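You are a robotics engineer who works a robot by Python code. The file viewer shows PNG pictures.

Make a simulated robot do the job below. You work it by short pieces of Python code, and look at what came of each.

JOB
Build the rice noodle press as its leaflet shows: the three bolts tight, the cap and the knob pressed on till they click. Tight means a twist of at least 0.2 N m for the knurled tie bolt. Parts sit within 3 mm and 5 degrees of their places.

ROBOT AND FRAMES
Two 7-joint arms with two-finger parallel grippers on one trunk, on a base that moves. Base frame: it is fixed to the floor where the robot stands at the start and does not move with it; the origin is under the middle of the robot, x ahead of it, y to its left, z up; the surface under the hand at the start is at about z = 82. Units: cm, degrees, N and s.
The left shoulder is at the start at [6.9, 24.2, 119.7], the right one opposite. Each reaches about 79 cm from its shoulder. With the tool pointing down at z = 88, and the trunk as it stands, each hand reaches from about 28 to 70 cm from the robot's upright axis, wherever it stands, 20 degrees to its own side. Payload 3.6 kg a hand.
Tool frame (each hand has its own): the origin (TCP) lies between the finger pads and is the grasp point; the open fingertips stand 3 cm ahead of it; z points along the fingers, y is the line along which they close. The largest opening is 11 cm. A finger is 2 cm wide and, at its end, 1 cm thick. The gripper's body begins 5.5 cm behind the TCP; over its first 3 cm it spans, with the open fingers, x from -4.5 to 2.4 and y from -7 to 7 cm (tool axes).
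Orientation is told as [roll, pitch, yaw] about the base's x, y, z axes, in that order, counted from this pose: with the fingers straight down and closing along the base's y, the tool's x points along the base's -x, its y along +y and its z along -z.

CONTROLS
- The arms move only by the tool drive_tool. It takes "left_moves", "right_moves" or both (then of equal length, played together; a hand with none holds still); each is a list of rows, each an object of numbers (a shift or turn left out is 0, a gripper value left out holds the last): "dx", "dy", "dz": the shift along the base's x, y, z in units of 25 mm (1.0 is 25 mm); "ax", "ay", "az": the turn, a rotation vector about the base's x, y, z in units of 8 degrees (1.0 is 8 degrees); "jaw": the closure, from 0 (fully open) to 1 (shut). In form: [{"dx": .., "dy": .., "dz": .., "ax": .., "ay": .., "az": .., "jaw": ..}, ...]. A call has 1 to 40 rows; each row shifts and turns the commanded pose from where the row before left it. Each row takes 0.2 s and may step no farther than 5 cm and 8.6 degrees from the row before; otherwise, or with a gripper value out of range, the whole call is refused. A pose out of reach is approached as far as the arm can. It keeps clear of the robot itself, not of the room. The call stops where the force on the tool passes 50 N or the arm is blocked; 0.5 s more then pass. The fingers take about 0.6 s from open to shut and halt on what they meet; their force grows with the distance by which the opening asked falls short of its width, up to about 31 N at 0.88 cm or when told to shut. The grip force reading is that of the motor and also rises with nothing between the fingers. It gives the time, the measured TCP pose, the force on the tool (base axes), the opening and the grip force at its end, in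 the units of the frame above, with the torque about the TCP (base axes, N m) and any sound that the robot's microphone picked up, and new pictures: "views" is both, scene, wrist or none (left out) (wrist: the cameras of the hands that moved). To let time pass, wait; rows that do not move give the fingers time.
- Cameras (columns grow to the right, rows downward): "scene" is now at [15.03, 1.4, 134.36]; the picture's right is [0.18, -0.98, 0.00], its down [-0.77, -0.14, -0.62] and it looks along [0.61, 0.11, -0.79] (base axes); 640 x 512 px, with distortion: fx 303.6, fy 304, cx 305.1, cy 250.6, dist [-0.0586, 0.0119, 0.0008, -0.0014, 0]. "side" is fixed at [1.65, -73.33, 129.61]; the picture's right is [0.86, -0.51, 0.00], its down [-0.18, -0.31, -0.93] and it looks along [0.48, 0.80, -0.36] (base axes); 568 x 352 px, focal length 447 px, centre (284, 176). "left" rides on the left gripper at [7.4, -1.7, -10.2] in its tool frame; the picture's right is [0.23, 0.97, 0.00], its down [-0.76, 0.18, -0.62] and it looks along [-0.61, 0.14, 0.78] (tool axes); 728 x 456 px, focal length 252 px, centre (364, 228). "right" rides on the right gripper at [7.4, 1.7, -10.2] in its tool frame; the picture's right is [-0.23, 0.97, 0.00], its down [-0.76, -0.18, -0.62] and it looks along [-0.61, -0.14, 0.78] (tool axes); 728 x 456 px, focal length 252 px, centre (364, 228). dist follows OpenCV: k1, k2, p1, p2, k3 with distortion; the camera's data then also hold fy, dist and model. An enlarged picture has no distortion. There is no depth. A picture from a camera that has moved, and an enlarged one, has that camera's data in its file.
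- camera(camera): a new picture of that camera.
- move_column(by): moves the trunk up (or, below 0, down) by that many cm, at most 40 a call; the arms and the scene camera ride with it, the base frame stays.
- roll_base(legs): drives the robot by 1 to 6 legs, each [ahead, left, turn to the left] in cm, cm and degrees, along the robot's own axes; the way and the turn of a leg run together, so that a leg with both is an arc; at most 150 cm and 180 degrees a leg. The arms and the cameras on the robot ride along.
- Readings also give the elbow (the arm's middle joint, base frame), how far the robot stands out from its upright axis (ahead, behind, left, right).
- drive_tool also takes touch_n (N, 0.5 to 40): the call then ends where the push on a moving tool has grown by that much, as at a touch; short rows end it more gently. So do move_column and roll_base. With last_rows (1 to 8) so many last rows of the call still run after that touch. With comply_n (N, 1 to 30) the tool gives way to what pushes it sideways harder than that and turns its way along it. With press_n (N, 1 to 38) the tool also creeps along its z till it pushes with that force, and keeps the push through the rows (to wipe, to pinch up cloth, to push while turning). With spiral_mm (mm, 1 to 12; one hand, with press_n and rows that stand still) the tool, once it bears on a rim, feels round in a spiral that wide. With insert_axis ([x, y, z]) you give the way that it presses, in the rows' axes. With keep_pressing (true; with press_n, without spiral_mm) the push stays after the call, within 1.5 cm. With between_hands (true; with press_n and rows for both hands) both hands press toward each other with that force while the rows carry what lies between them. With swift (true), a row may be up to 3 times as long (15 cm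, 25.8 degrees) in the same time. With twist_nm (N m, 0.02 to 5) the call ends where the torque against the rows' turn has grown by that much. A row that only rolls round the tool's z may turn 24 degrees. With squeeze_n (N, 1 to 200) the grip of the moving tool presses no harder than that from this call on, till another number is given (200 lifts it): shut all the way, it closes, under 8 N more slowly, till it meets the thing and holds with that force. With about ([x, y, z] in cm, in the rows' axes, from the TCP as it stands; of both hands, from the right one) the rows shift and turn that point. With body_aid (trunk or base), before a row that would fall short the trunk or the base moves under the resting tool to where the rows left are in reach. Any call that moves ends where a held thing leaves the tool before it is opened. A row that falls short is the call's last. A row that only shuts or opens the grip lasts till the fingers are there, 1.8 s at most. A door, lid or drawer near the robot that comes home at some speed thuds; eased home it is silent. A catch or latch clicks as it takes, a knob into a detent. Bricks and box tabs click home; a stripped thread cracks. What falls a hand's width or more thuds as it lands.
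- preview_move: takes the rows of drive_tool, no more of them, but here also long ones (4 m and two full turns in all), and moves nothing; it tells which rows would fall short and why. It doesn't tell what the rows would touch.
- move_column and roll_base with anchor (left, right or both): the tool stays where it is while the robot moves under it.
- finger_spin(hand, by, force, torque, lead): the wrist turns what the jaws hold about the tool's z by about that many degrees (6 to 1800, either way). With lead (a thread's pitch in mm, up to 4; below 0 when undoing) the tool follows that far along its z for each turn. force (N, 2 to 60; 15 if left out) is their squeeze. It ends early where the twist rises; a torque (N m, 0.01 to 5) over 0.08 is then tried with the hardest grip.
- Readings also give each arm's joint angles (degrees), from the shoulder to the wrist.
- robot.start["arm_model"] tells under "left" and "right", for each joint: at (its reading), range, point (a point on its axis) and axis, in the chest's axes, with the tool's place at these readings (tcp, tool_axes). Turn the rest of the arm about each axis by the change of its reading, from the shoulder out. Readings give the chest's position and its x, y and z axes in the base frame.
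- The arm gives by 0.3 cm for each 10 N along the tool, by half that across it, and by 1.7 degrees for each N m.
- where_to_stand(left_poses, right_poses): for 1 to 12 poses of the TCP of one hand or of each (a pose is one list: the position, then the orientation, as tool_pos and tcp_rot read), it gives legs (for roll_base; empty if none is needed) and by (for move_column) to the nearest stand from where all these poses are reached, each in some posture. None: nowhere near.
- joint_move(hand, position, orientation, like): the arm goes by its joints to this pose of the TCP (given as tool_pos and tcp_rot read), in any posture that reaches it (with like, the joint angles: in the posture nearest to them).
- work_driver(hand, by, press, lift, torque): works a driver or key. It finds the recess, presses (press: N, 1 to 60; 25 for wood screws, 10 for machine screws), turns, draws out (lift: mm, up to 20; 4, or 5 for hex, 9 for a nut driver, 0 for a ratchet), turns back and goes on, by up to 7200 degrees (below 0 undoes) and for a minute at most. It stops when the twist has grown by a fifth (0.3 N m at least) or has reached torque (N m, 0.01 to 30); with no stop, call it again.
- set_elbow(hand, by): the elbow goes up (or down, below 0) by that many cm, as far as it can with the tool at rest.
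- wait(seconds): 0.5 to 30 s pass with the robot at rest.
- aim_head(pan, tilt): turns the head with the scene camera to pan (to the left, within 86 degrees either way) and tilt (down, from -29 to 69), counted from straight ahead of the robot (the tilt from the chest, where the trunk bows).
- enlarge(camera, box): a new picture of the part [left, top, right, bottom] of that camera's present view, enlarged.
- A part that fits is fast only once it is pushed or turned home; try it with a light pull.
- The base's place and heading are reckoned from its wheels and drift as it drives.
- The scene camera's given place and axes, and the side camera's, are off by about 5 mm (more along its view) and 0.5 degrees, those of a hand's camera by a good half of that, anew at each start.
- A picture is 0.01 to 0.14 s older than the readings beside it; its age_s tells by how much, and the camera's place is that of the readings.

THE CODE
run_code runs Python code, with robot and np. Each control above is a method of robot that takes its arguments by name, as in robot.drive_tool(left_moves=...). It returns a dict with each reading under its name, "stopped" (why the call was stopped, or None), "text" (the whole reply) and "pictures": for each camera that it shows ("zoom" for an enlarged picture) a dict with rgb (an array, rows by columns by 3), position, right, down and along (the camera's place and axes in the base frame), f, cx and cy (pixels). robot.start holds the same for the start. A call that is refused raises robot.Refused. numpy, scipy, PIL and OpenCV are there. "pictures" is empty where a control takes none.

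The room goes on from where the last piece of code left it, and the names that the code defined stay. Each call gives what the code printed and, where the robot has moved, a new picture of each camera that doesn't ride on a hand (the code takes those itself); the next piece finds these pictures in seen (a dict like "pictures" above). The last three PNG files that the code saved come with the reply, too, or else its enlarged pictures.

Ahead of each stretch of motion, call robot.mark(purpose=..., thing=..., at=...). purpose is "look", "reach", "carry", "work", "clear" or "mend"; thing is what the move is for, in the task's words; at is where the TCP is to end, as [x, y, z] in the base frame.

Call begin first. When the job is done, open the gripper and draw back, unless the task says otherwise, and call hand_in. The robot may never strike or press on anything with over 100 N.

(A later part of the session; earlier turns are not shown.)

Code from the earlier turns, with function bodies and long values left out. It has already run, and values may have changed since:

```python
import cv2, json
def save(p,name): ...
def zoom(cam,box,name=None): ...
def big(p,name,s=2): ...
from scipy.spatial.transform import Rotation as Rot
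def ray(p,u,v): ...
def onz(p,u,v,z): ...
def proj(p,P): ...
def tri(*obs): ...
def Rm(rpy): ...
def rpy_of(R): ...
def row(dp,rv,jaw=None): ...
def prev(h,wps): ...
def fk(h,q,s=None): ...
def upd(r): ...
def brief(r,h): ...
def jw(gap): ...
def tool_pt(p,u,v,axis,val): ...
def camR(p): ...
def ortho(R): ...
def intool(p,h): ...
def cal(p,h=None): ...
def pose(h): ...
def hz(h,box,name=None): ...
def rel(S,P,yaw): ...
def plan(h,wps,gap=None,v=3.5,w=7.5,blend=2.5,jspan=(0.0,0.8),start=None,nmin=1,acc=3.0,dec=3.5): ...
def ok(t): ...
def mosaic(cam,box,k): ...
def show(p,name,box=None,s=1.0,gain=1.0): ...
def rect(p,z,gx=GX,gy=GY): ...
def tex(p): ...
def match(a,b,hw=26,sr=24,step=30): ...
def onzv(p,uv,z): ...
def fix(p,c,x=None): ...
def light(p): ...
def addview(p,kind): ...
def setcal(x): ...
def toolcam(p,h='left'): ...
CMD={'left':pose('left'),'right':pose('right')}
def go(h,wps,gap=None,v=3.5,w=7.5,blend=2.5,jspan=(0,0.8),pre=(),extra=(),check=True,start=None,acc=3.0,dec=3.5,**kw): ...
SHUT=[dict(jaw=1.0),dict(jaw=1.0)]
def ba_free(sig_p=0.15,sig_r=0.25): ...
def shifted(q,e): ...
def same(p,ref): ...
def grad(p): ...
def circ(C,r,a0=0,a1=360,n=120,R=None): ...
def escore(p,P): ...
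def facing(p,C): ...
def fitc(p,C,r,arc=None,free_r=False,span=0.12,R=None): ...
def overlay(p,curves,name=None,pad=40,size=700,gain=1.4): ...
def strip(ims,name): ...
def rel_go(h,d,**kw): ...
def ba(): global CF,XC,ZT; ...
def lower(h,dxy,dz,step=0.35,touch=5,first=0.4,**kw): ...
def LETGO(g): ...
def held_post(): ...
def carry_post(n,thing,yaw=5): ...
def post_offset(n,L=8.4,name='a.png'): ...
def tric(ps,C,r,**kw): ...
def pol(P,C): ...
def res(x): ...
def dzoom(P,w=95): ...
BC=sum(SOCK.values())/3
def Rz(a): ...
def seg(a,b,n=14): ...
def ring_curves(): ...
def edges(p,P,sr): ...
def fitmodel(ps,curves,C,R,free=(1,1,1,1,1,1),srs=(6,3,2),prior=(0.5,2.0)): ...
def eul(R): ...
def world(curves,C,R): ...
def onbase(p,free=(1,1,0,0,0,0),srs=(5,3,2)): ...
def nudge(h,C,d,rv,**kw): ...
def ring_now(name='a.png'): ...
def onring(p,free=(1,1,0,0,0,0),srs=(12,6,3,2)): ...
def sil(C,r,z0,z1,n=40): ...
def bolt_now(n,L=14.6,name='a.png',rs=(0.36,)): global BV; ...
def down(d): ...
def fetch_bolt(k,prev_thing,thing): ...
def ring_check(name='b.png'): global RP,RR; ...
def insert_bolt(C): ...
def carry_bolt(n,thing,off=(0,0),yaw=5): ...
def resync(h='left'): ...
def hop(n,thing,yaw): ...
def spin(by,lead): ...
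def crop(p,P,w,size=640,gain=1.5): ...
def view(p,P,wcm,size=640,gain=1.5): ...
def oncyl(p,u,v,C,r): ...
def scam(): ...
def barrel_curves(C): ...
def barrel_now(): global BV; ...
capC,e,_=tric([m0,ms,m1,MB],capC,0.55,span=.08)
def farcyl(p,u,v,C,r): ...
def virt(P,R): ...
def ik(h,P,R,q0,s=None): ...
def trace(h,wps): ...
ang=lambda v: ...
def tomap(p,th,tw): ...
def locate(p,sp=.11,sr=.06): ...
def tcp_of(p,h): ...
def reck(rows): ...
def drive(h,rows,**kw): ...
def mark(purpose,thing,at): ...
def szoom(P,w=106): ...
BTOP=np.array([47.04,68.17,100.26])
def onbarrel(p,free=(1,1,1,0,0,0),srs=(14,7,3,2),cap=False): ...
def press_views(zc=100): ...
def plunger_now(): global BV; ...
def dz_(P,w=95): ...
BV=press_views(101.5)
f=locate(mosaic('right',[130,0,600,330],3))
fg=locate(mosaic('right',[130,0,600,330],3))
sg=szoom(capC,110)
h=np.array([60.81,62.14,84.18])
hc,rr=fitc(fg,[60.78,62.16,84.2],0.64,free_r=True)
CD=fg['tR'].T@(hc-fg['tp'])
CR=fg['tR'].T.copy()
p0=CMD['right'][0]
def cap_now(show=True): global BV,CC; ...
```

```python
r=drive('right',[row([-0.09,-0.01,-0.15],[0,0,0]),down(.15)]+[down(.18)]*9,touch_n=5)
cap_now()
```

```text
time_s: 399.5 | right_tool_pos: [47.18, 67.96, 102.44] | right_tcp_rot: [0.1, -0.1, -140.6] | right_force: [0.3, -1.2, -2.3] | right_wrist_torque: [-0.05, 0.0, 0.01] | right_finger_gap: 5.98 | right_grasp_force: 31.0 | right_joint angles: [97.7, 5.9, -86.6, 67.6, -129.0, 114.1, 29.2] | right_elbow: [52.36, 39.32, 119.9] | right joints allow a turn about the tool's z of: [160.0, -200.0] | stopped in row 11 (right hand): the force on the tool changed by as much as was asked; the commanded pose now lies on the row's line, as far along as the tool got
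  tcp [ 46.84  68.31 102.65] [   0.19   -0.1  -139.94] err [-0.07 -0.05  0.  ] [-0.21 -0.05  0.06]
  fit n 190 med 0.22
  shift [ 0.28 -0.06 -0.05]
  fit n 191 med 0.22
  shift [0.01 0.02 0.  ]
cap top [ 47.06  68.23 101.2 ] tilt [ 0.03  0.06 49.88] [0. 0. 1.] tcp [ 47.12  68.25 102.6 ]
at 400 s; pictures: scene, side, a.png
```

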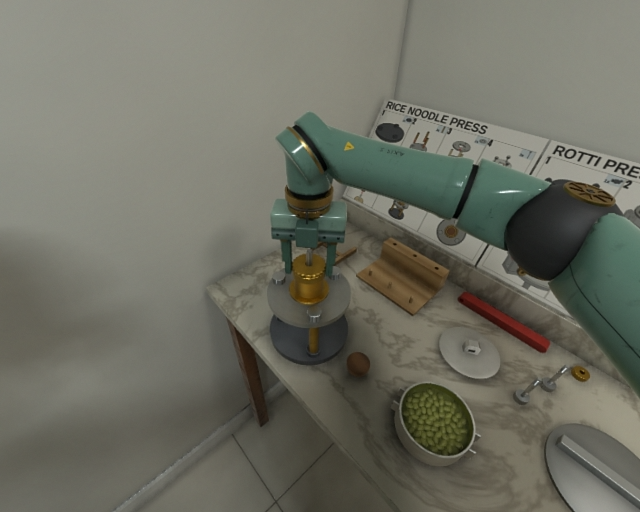

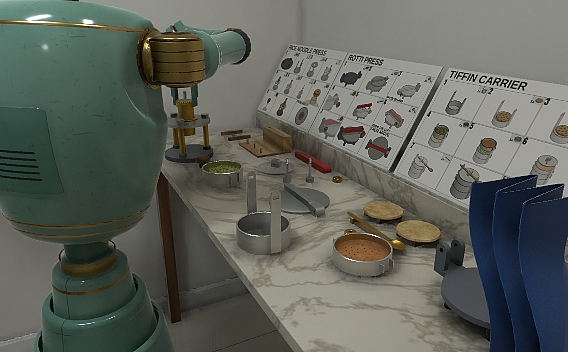

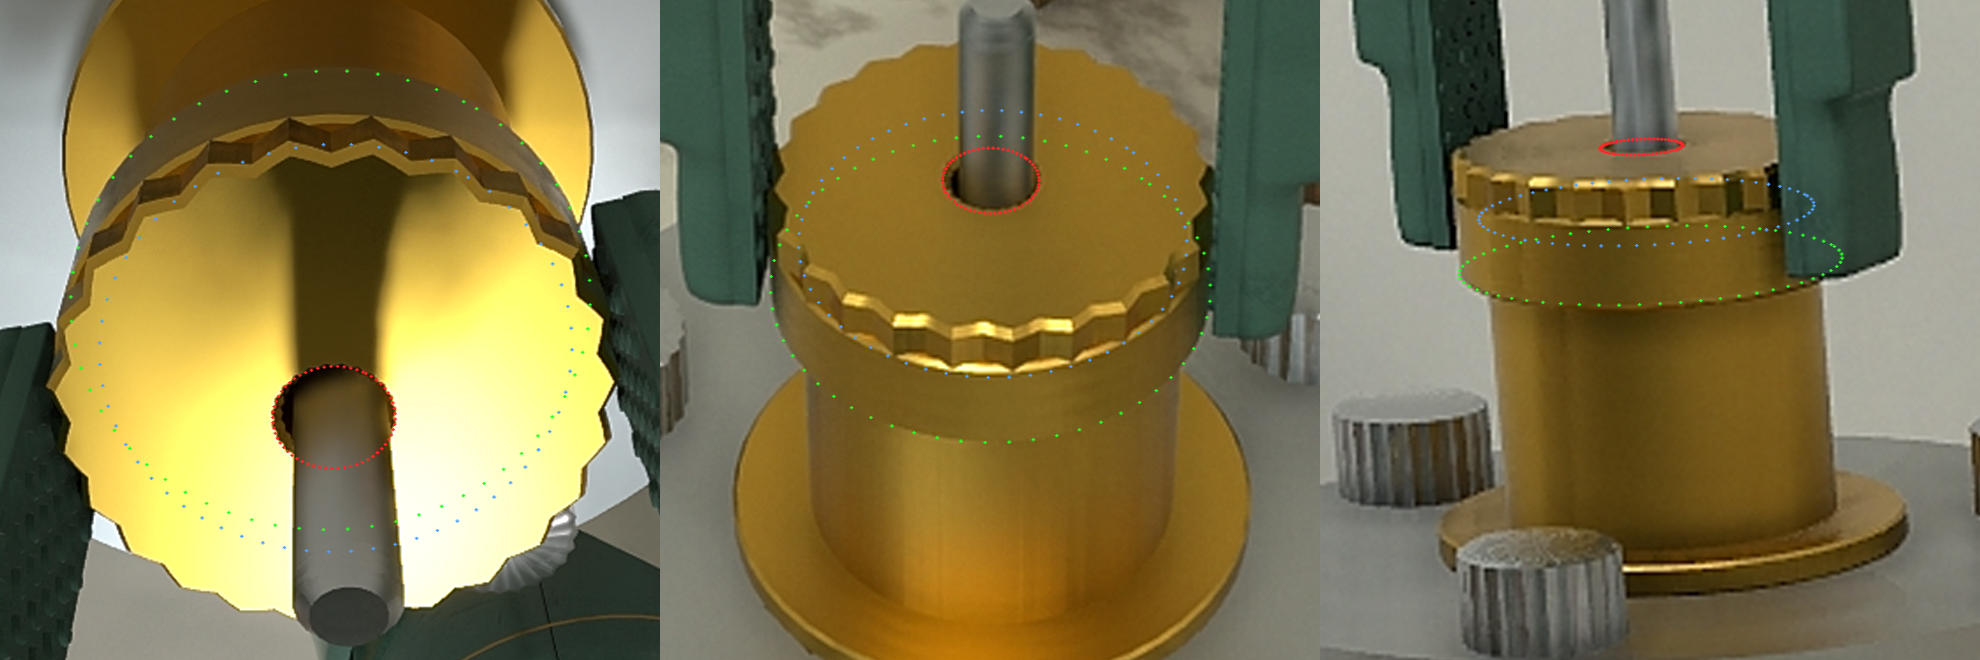

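```python
mark('work','cap',[47.1,68.25,102.3])
r=drive('right',[down(.13)]*12,touch_n=27)
print(r['text'])
cap_now()
```

```text
time_s: 402.2 | right_tool_pos: [47.3, 67.9, 101.9] | right_tcp_rot: [-0.1, 0.4, -140.7] | right_force: [0.2, -3.1, 20.6] | right_wrist_torque: [-0.09, -0.04, -0.13] | right_finger_gap: 5.98 | right_grasp_force: 31.4 | right_joint angles: [96.9, 6.0, -86.7, 67.8, -129.4, 113.1, 29.9] | right_elbow: [52.33, 39.47, 119.48] | right joints allow a turn about the tool's z of: [160.0, -210.0] | heard: snap
  tcp [ 46.71  68.21 102.07] [  -0.12    0.33 -140.17] err [-0.2  -0.15  0.97] [ 0.3  -0.18 -0.17]
time_s: 402.2
left_tool_pos: [-1.95, 80.33, 110.82]
left_tcp_rot: [-0.2, -0.3, 38.9]
left_force: [-0.9, 0.0, 0.3]
left_wrist_torque: [0.01, -0.01, 0.04]
left_finger_gap: 7.56
left_grasp_force: 0.0
left_joint angles: [71.2, 105.4, -45.7, 131.5, 149.9, -122.3, 66.9]
left_elbow: [-28.74, 70.96, 124.61]
right_tool_pos: [47.3, 67.9, 101.9]
right_tcp_rot: [-0.1, 0.4, -140.7]
right_force: [0.2, -3.1, 20.6]
right_wrist_torque: [-0.09, -0.04, -0.13]
right_finger_gap: 5.98
right_grasp_force: 31.4
right_joint angles: [96.9, 6.0, -86.7, 67.8, -129.4, 113.1, 29.9]
right_elbow: [52.33, 39.47, 119.48]
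right joints allow a turn about the tool's z of: [160.0, -210.0]
trunk travel left (down, up): [-31.4, 44.9]
robot x, y, heading: [8.02, 30.29, 44.9]
stands out: [64.2, 29.6, 61.9, 31.1]
chest position: [11.51, 33.54, 120.17]
chest axes: [[0.706, 0.6954, -0.1339], [-0.7017, 0.7125, 0.0002], [0.0955, 0.0938, 0.991]]
head pan, tilt: [0.0, 40.0]
heard: snap
  fit n 70 med 0.53
  shift [ 0.26 -0.11 -0.11]
  fit n 184 med 0.3
  shift [-0.03 -0.05  0.  ]
cap top [ 46.91  68.08 100.55] tilt [ 0.26 -0.42 49.65] [-0.   -0.01  1.  ] tcp [ 46.97  68.1  101.96]
at 402 s; pictures: scene, side, a.png
```

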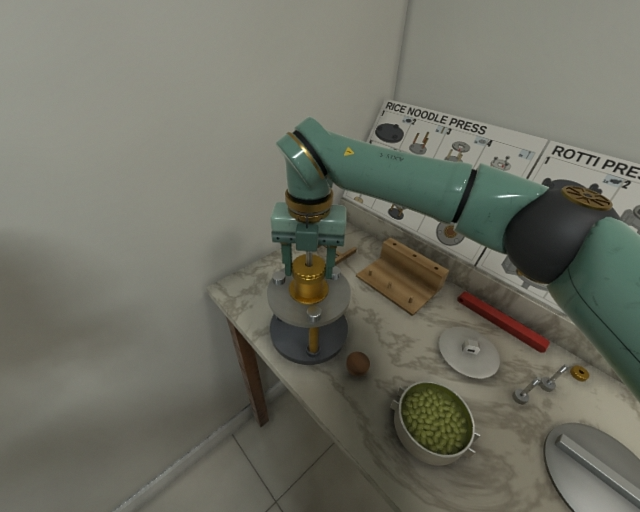

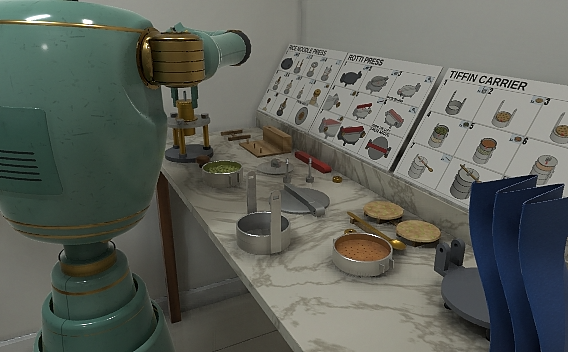

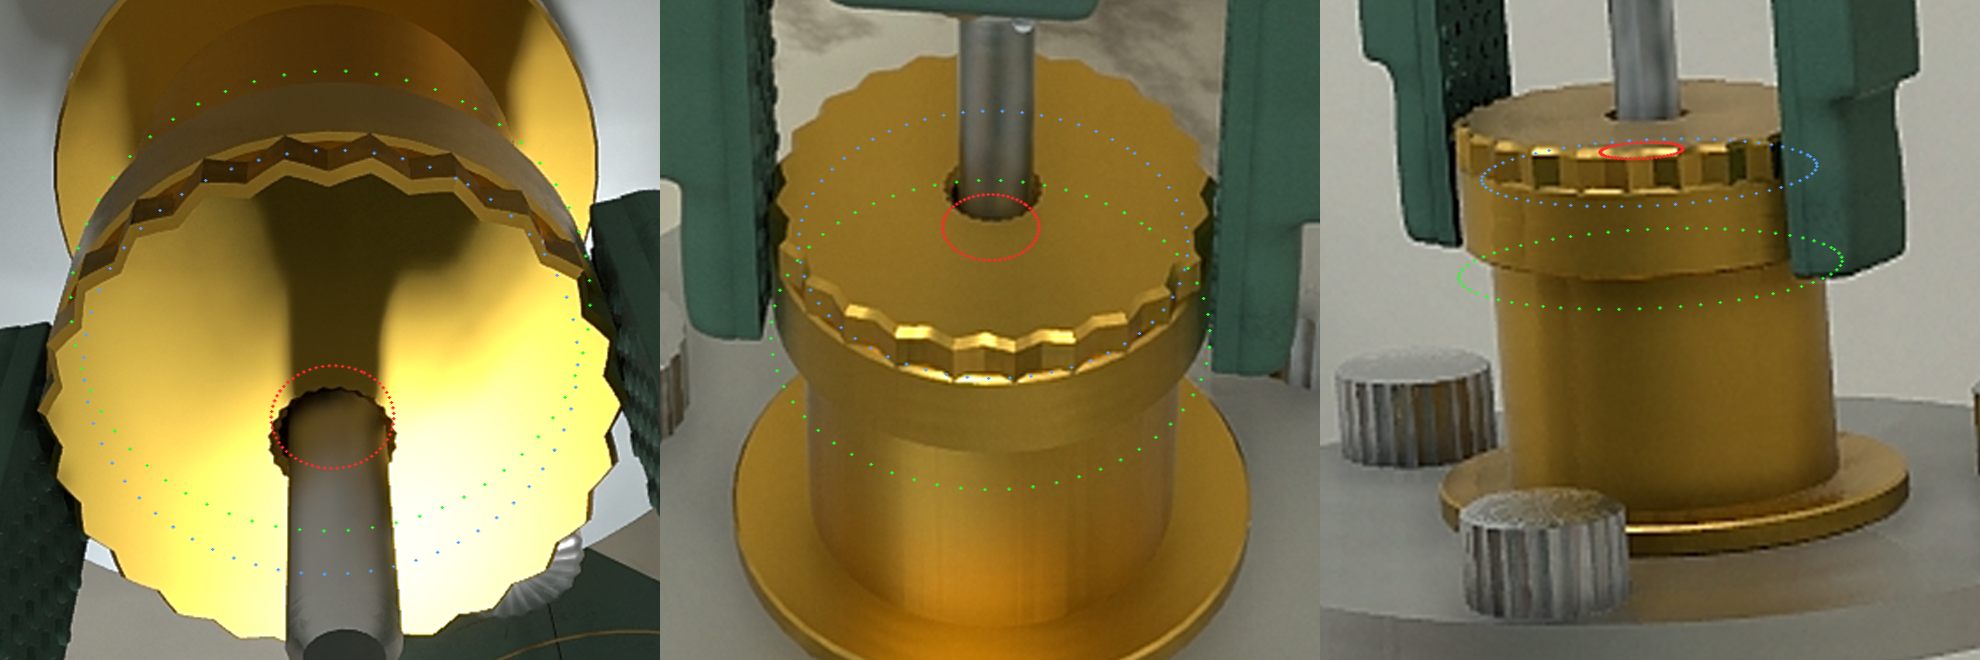

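```python
r=drive('right',[down(-.25),down(-.25),down(-.2),down(-.15),down(-.08),{},{},{}])
cap_now()
```

```text
time_s: 403.9 | right_tool_pos: [47.3, 67.91, 101.89] | right_tcp_rot: [-0.1, 0.2, -140.7] | right_force: [1.3, -0.1, 0.6] | right_mean force: [1.37, -0.14, 0.65] | right_wrist_torque: [0.1, -0.07, -0.11] | right_finger_gap: 5.93 | right_grasp_force: 31.1 | right_joint angles: [97.0, 6.2, -86.7, 68.3, -129.2, 113.2, 30.2] | right_elbow: [52.6, 39.4, 119.4] | right joints allow a turn about the tool's z of: [160.0, -210.0]
  tcp [ 46.81  68.34 101.92] [  -0.07    0.21 -140.13] err [-0.1  -0.02 -0.1 ] [ 0.18 -0.11 -0.13]
  fit n 168 med 0.23
  shift [ 0.29 -0.14  0.08]
  fit n 184 med 0.24
  shift [0.01 0.03 0.  ]
cap top [ 47.04  68.17 100.6 ] tilt [ 0.24 -0.28 49.69] [-0.   -0.01  1.  ] tcp [ 47.11  68.19 102.  ]
at 404 s; pictures: scene, side, a.png
```

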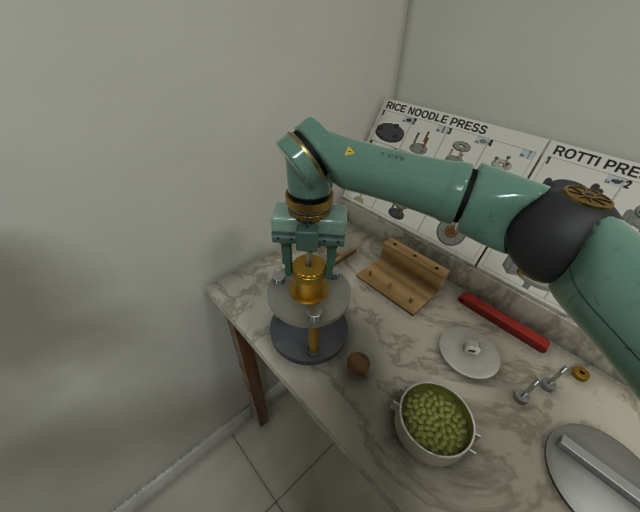

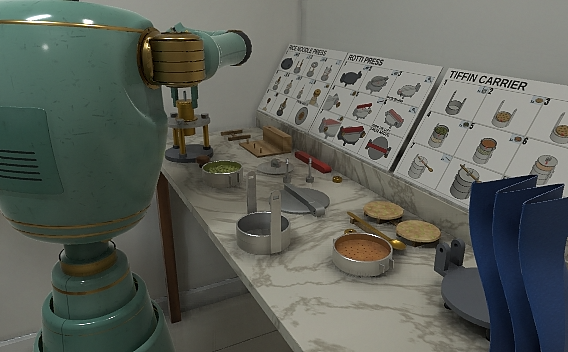

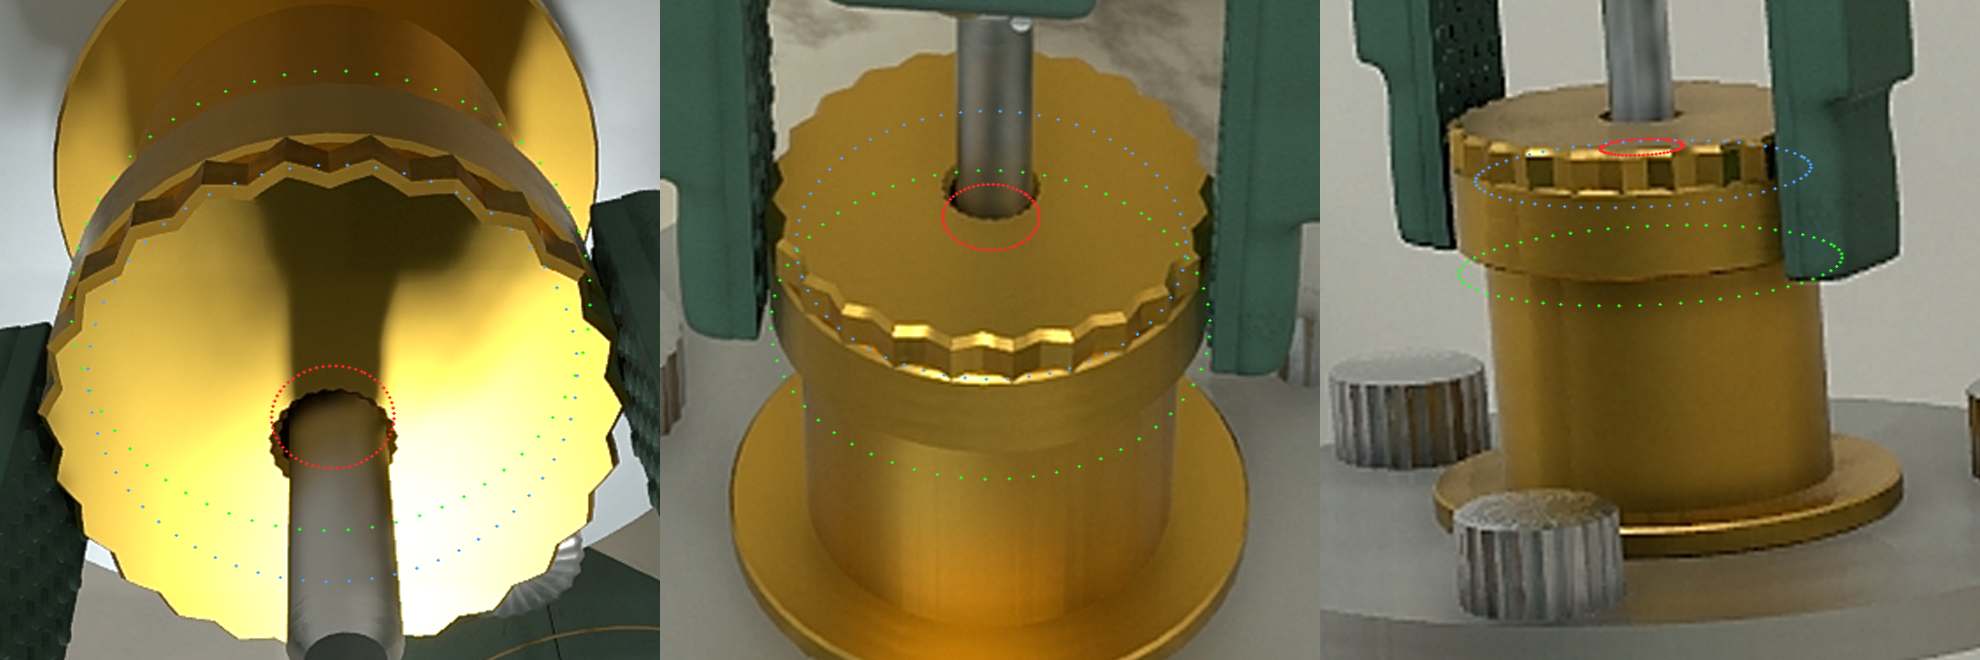

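```python
BV0=BV
r=drive('right',[down(-.07),down(-.07),down(-.06),{},{},{}])
cap_now()
strip([view(p,[47.1,68.2,99],10,660)['rgb'] for p in (BV0[2],BV[2])],'b.png')
```

```text
time_s: 405.2 | right_tool_pos: [47.31, 67.92, 101.89] | right_tcp_rot: [-0.1, 0.0, -140.7] | right_force: [-0.7, -2.4, -2.5] | right_mean force: [-0.67, -2.12, -2.15] | right_wrist_torque: [0.07, 0.02, -0.07] | right_finger_gap: 5.93 | right_grasp_force: 31.1 | right_joint angles: [97.1, 6.1, -86.8, 68.0, -129.1, 113.2, 29.9] | right_elbow: [52.56, 39.77, 119.62] | right joints allow a turn about the tool's z of: [160.0, -200.0]
  tcp [ 46.83  68.3  101.99] [   0.01    0.05 -140.19] err [-0.08 -0.06 -0.23] [ 0.03 -0.05 -0.19]
  fit n 168 med 0.18
  shift [ 0.27 -0.1   0.02]
  fit n 187 med 0.21
  shift [0.01 0.02 0.  ]
cap top [ 47.04  68.18 100.6 ] tilt [ 0.19 -0.12 49.64] [ 0. -0.  1.] tcp [ 47.1   68.21 102.01]
at 405 s; pictures: scene, side, a.png, b.png
```

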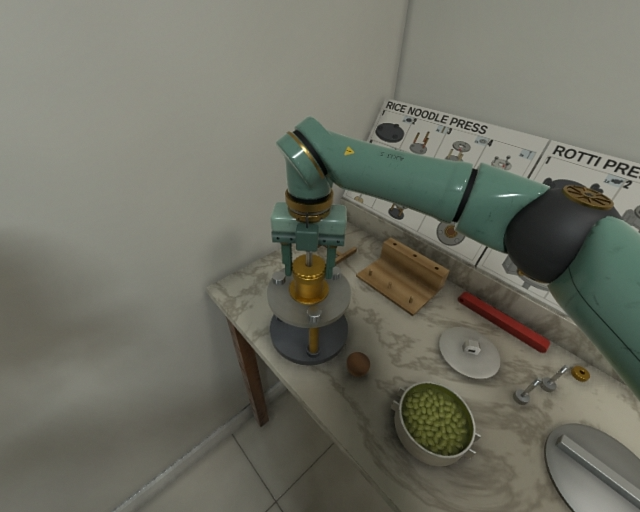

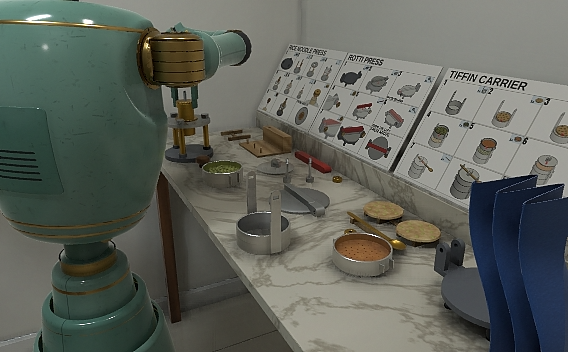

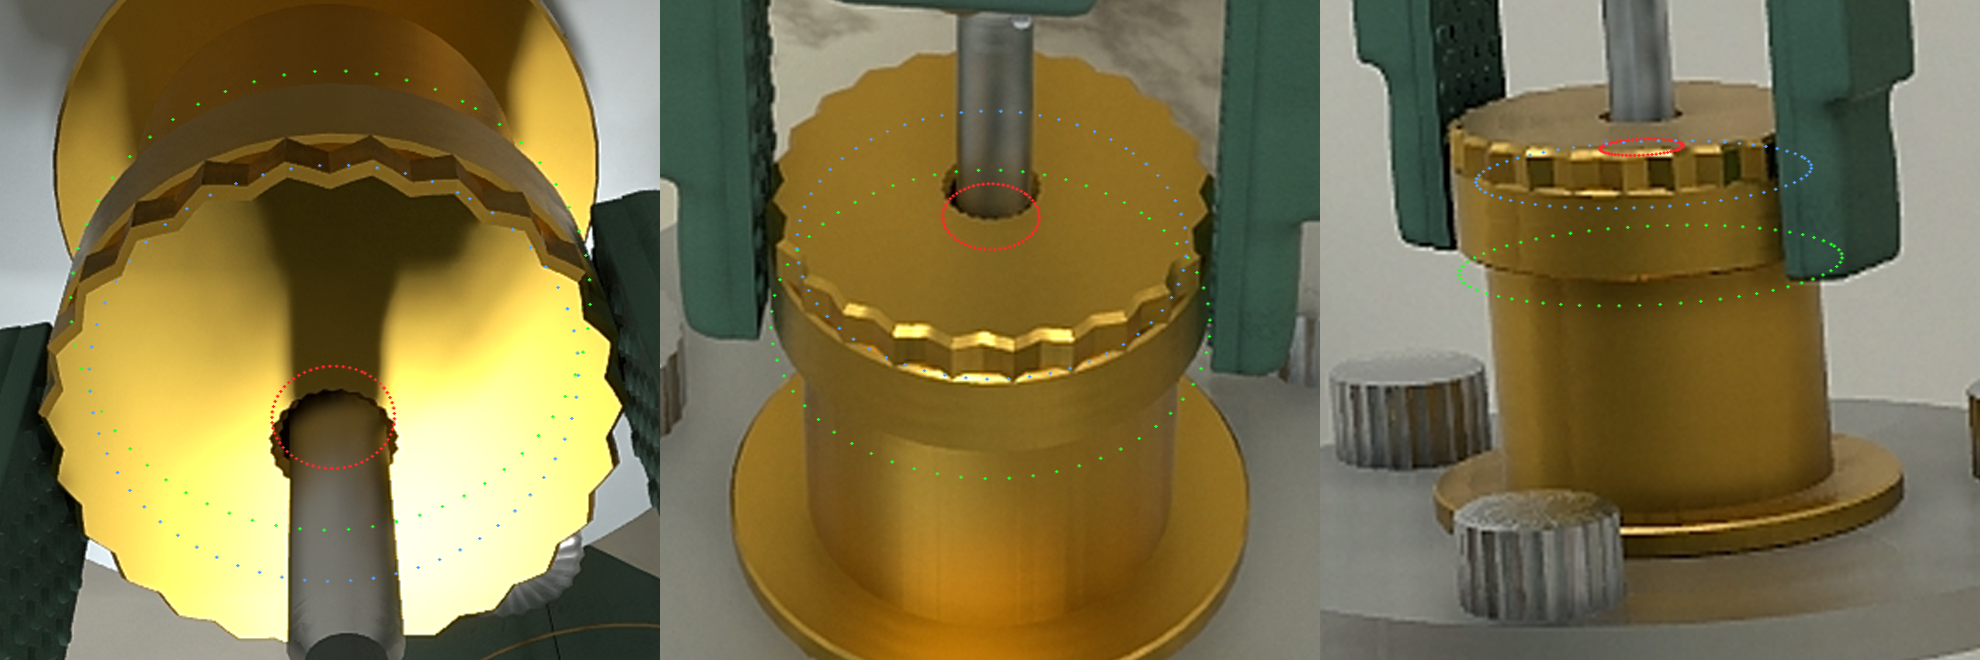

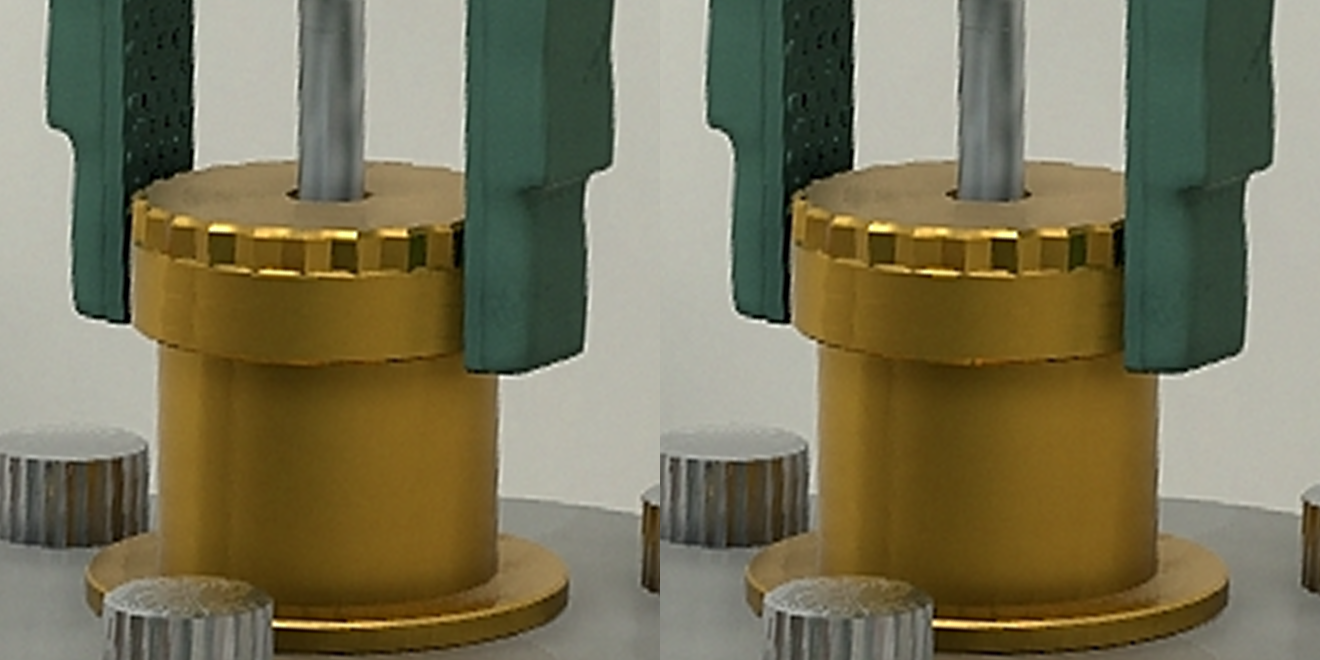

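```python
r=drive('right',[down(-.07),down(-.07),{},{},{}])
cap_now()
strip([view(p,[47.1,68.2,99],10,660)['rgb'] for p in (BV0[2],BV[2])],'b.png')
```

```text
time_s: 406.3 | right_tool_pos: [47.3, 67.94, 101.9] | right_tcp_rot: [0.0, 0.0, -140.6] | right_force: [-0.9, -1.0, -7.6] | right_mean force: [-0.02, -0.11, -7.14] | right_wrist_torque: [0.04, -0.05, 0.01] | right_finger_gap: 5.93 | right_grasp_force: 31.1 | right_joint angles: [97.1, 6.1, -86.8, 68.1, -129.0, 113.3, 29.9] | right_elbow: [52.56, 39.77, 119.62] | right joints allow a turn about the tool's z of: [160.0, -200.0]
  tcp [ 46.81  68.22 101.91] [   0.11    0.05 -140.06] err [-0.1  -0.14 -0.45] [-0.05 -0.11 -0.06]
  fit n 176 med 0.05
  shift [ 0.28 -0.    0.1 ]
  fit n 186 med 0.24
  shift [0.03 0.05 0.  ]
cap top [ 47.02  68.19 100.61] tilt [ 0.09 -0.1  49.77] [-0. -0.  1.] tcp [ 47.09  68.22 102.02]
at 406 s; pictures: scene, side, a.png, b.png
```

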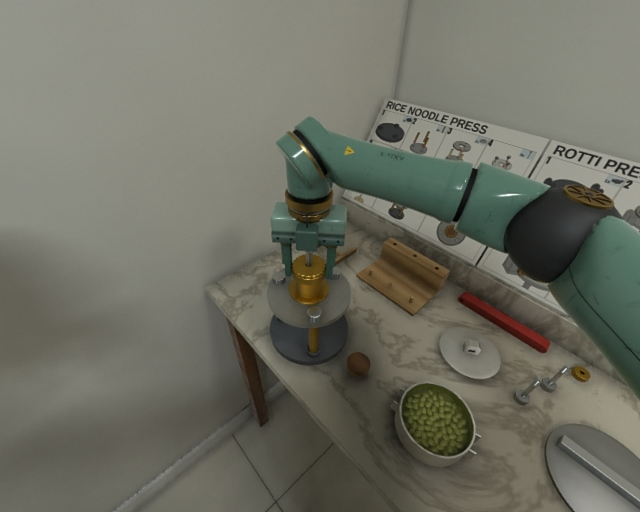

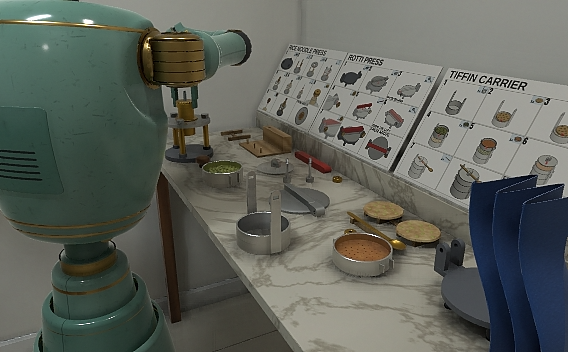

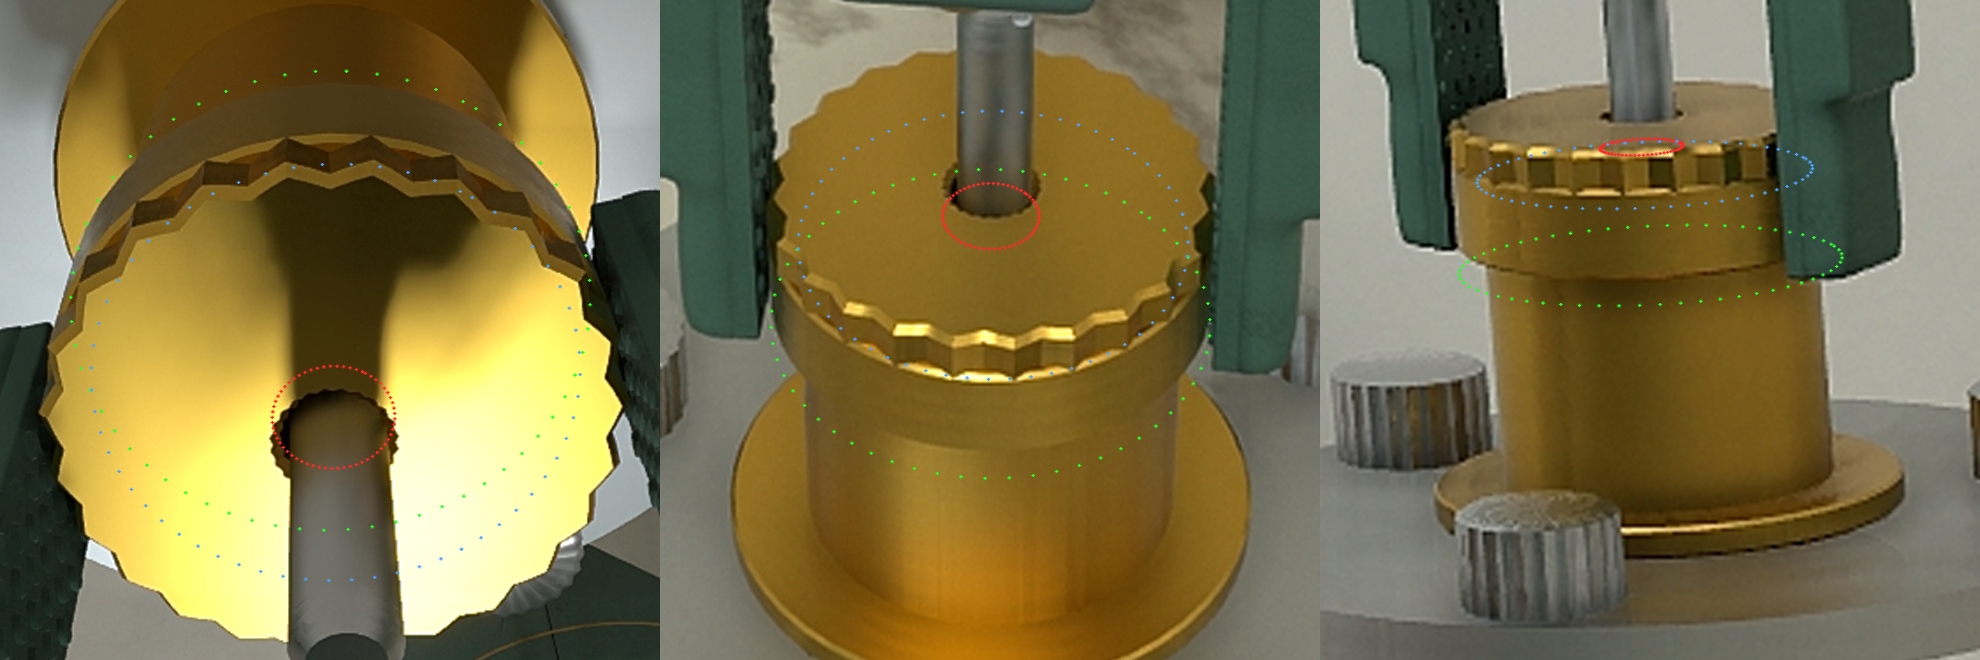

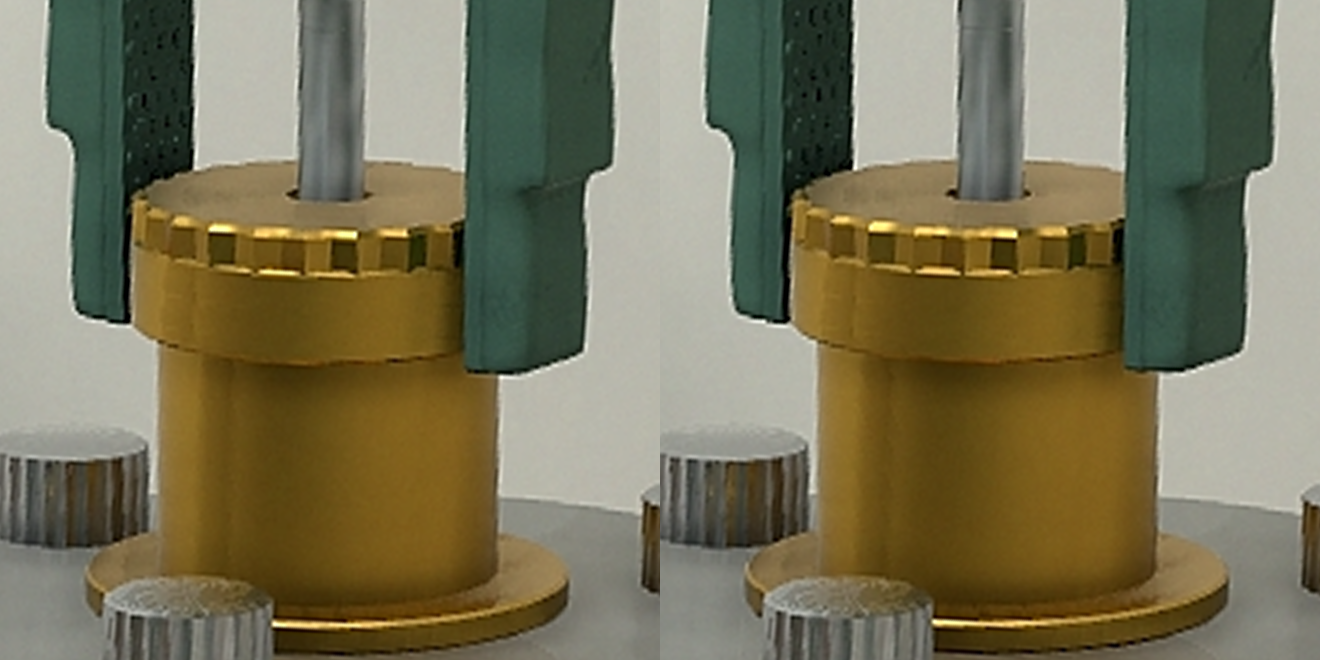

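```python
RK=Rm([0,18,-90]);print(RK)
KG=np.array([47.16,55.23,84.9]);TK=KG-1.7*RK[:,2]
p0=CMD['right'][0]
wk=[(p0+[0,-4,7.2],Rm([0,4,-128])),(TK-17*RK[:,2]+[0,1.5,1.5],Rm([0,17,-94])),(TK-10*RK[:,2],RK),(TK-3.8*RK[:,2],RK)]
mark('clear','cap',p0+[0,0,5.5])
drive('right',[down(.25)]+LETGO(7.3))
go('right',[(p0+[0,0,5.5],None)],acc=2.5,dec=1.5)
mark('reach','knob',TK)
go('right',wk,gap=6.6,jspan=(0.3,0.7))
fk=locate(mosaic('right',[130,0,600,330],3));sk=szoom(KG,110);dk=dz_(KG,80)
print(fk['tp'])
strip([view(p,KG-[0,0,.8],9,660)['rgb'] for p in (fk,sk,dk)],'a.png')
```

```text
[[-0.    1.   -0.  ]
 [ 0.95  0.    0.31]
 [ 0.31  0.   -0.95]]
time_s: 407.1 | right_tool_pos: [47.34, 67.86, 101.86] | right_tcp_rot: [-0.1, 0.0, -140.6] | right_force: [0.9, 0.2, 0.1] | right_wrist_torque: [-0.01, 0.02, -0.06] | right_finger_gap: 7.33 | right_grasp_force: 0.2 | right_joint angles: [97.1, 6.2, -86.8, 68.2, -129.0, 113.3, 29.9] | right_elbow: [52.64, 39.35, 119.7] | right joints allow a turn about the tool's z of: [160.0, -210.0]
  tcp [ 46.82  68.22 101.97] [   0.1    -0.01 -139.99] err [-0.09 -0.14 -0.14] [-0.09 -0.06  0.01]
time_s: 408.2 | right_tool_pos: [47.31, 67.78, 107.61] | right_tcp_rot: [0.0, 0.0, -140.6] | right_force: [0.0, -0.5, -1.1] | right_wrist_torque: [0.04, 0.0, 0.0] | right_finger_gap: 7.33 | right_grasp_force: 0.1 | right_joint angles: [104.0, 5.8, -86.6, 66.9, -125.9, 118.5, 26.6] | right_elbow: [52.4, 39.18, 123.24] | right joints allow a turn about the tool's z of: [160.0, -200.0]
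  tcp [ 46.78  68.15 107.81] [   0.15   -0.13 -140.15] err [-0.13 -0.21 -0.05] [-0.19  0.   -0.15]
time_s: 411.7 | right_tool_pos: [47.33, 53.13, 89.77] | right_tcp_rot: [0.2, 17.7, -90.4] | right_force: [-0.7, -0.8, 0.4] | right_wrist_torque: [0.02, 0.01, 0.0] | right_finger_gap: 6.52 | right_grasp_force: 0.1 | right_joint angles: [78.4, 41.3, -90.6, 117.7, -143.3, 83.2, 10.6] | right_elbow: [59.69, 21.18, 111.42] | right joints allow a turn about the tool's z of: [180.0, -220.0]
  tcp [47.12 53.33 89.96] [  0.27  17.64 -89.83] err [-0.04 -0.21 -0.17] [-0.36 -0.26  0.08]
  locate 140 [ 0.13  0.07  0.14  0.04  0.02 -0.14] 0.004773962149169364
[47.25 53.39 90.1 ]
at 412 s; pictures: scene, side, a.png
```

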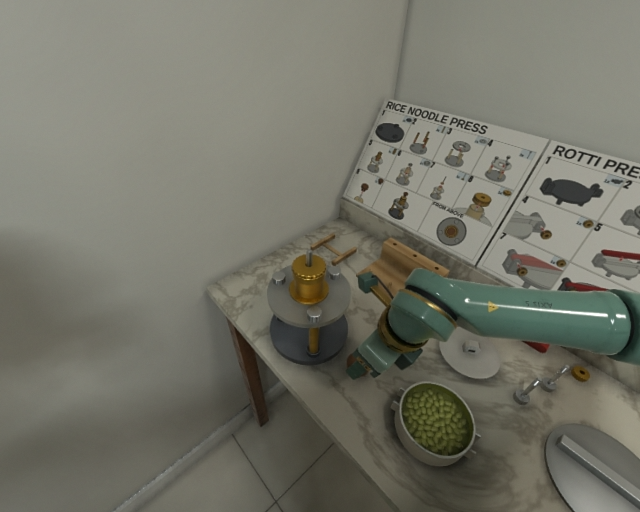

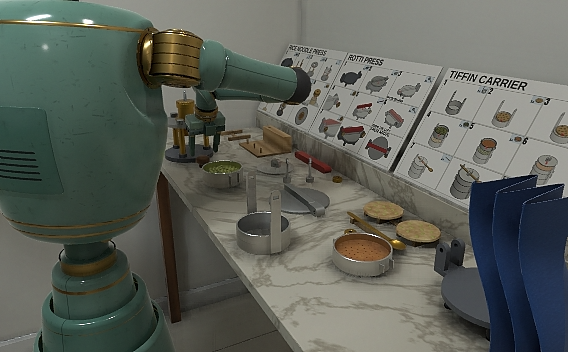

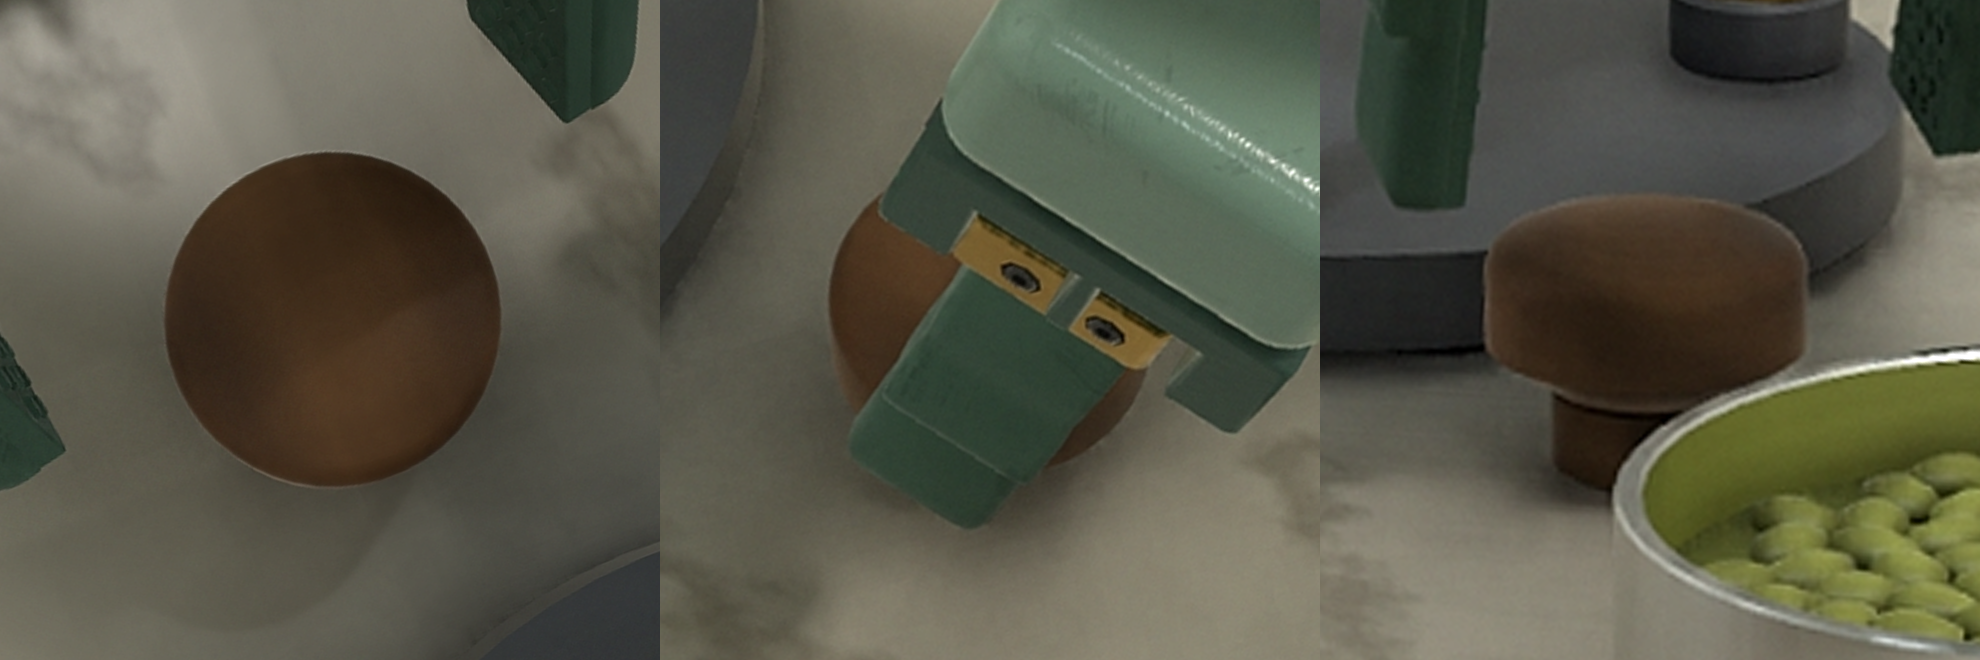

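```python
kc,kr=fitc(fk,[47.16,55.23,85.3],2.2,free_r=True,span=.2);print(kc,kr)
def knob_curves(p,C,R=np.eye(3)):
    # C: bottom centre of the neck
    return [C+c@R.T for c in [circ([0,0,3.06],2.2),circ([0,0,1.95],2.2),circ([0,0,0],1.3)]]
KB=np.array([*kc[:2],82.24])
strip([overlay(p,knob_curves(p,KB),size=660,pad=40) for p in (fk,sk,dk)],'a.png')
strip([szoom([48,60,98],150)['rgb'],cv2.resize(dz_([48,60,96],130)['rgb'],(826,512))],'b.png')
```

```text
[47.13 55.24 85.3 ] 2.1454357536056894
at 412 s; pictures: a.png, b.png
```

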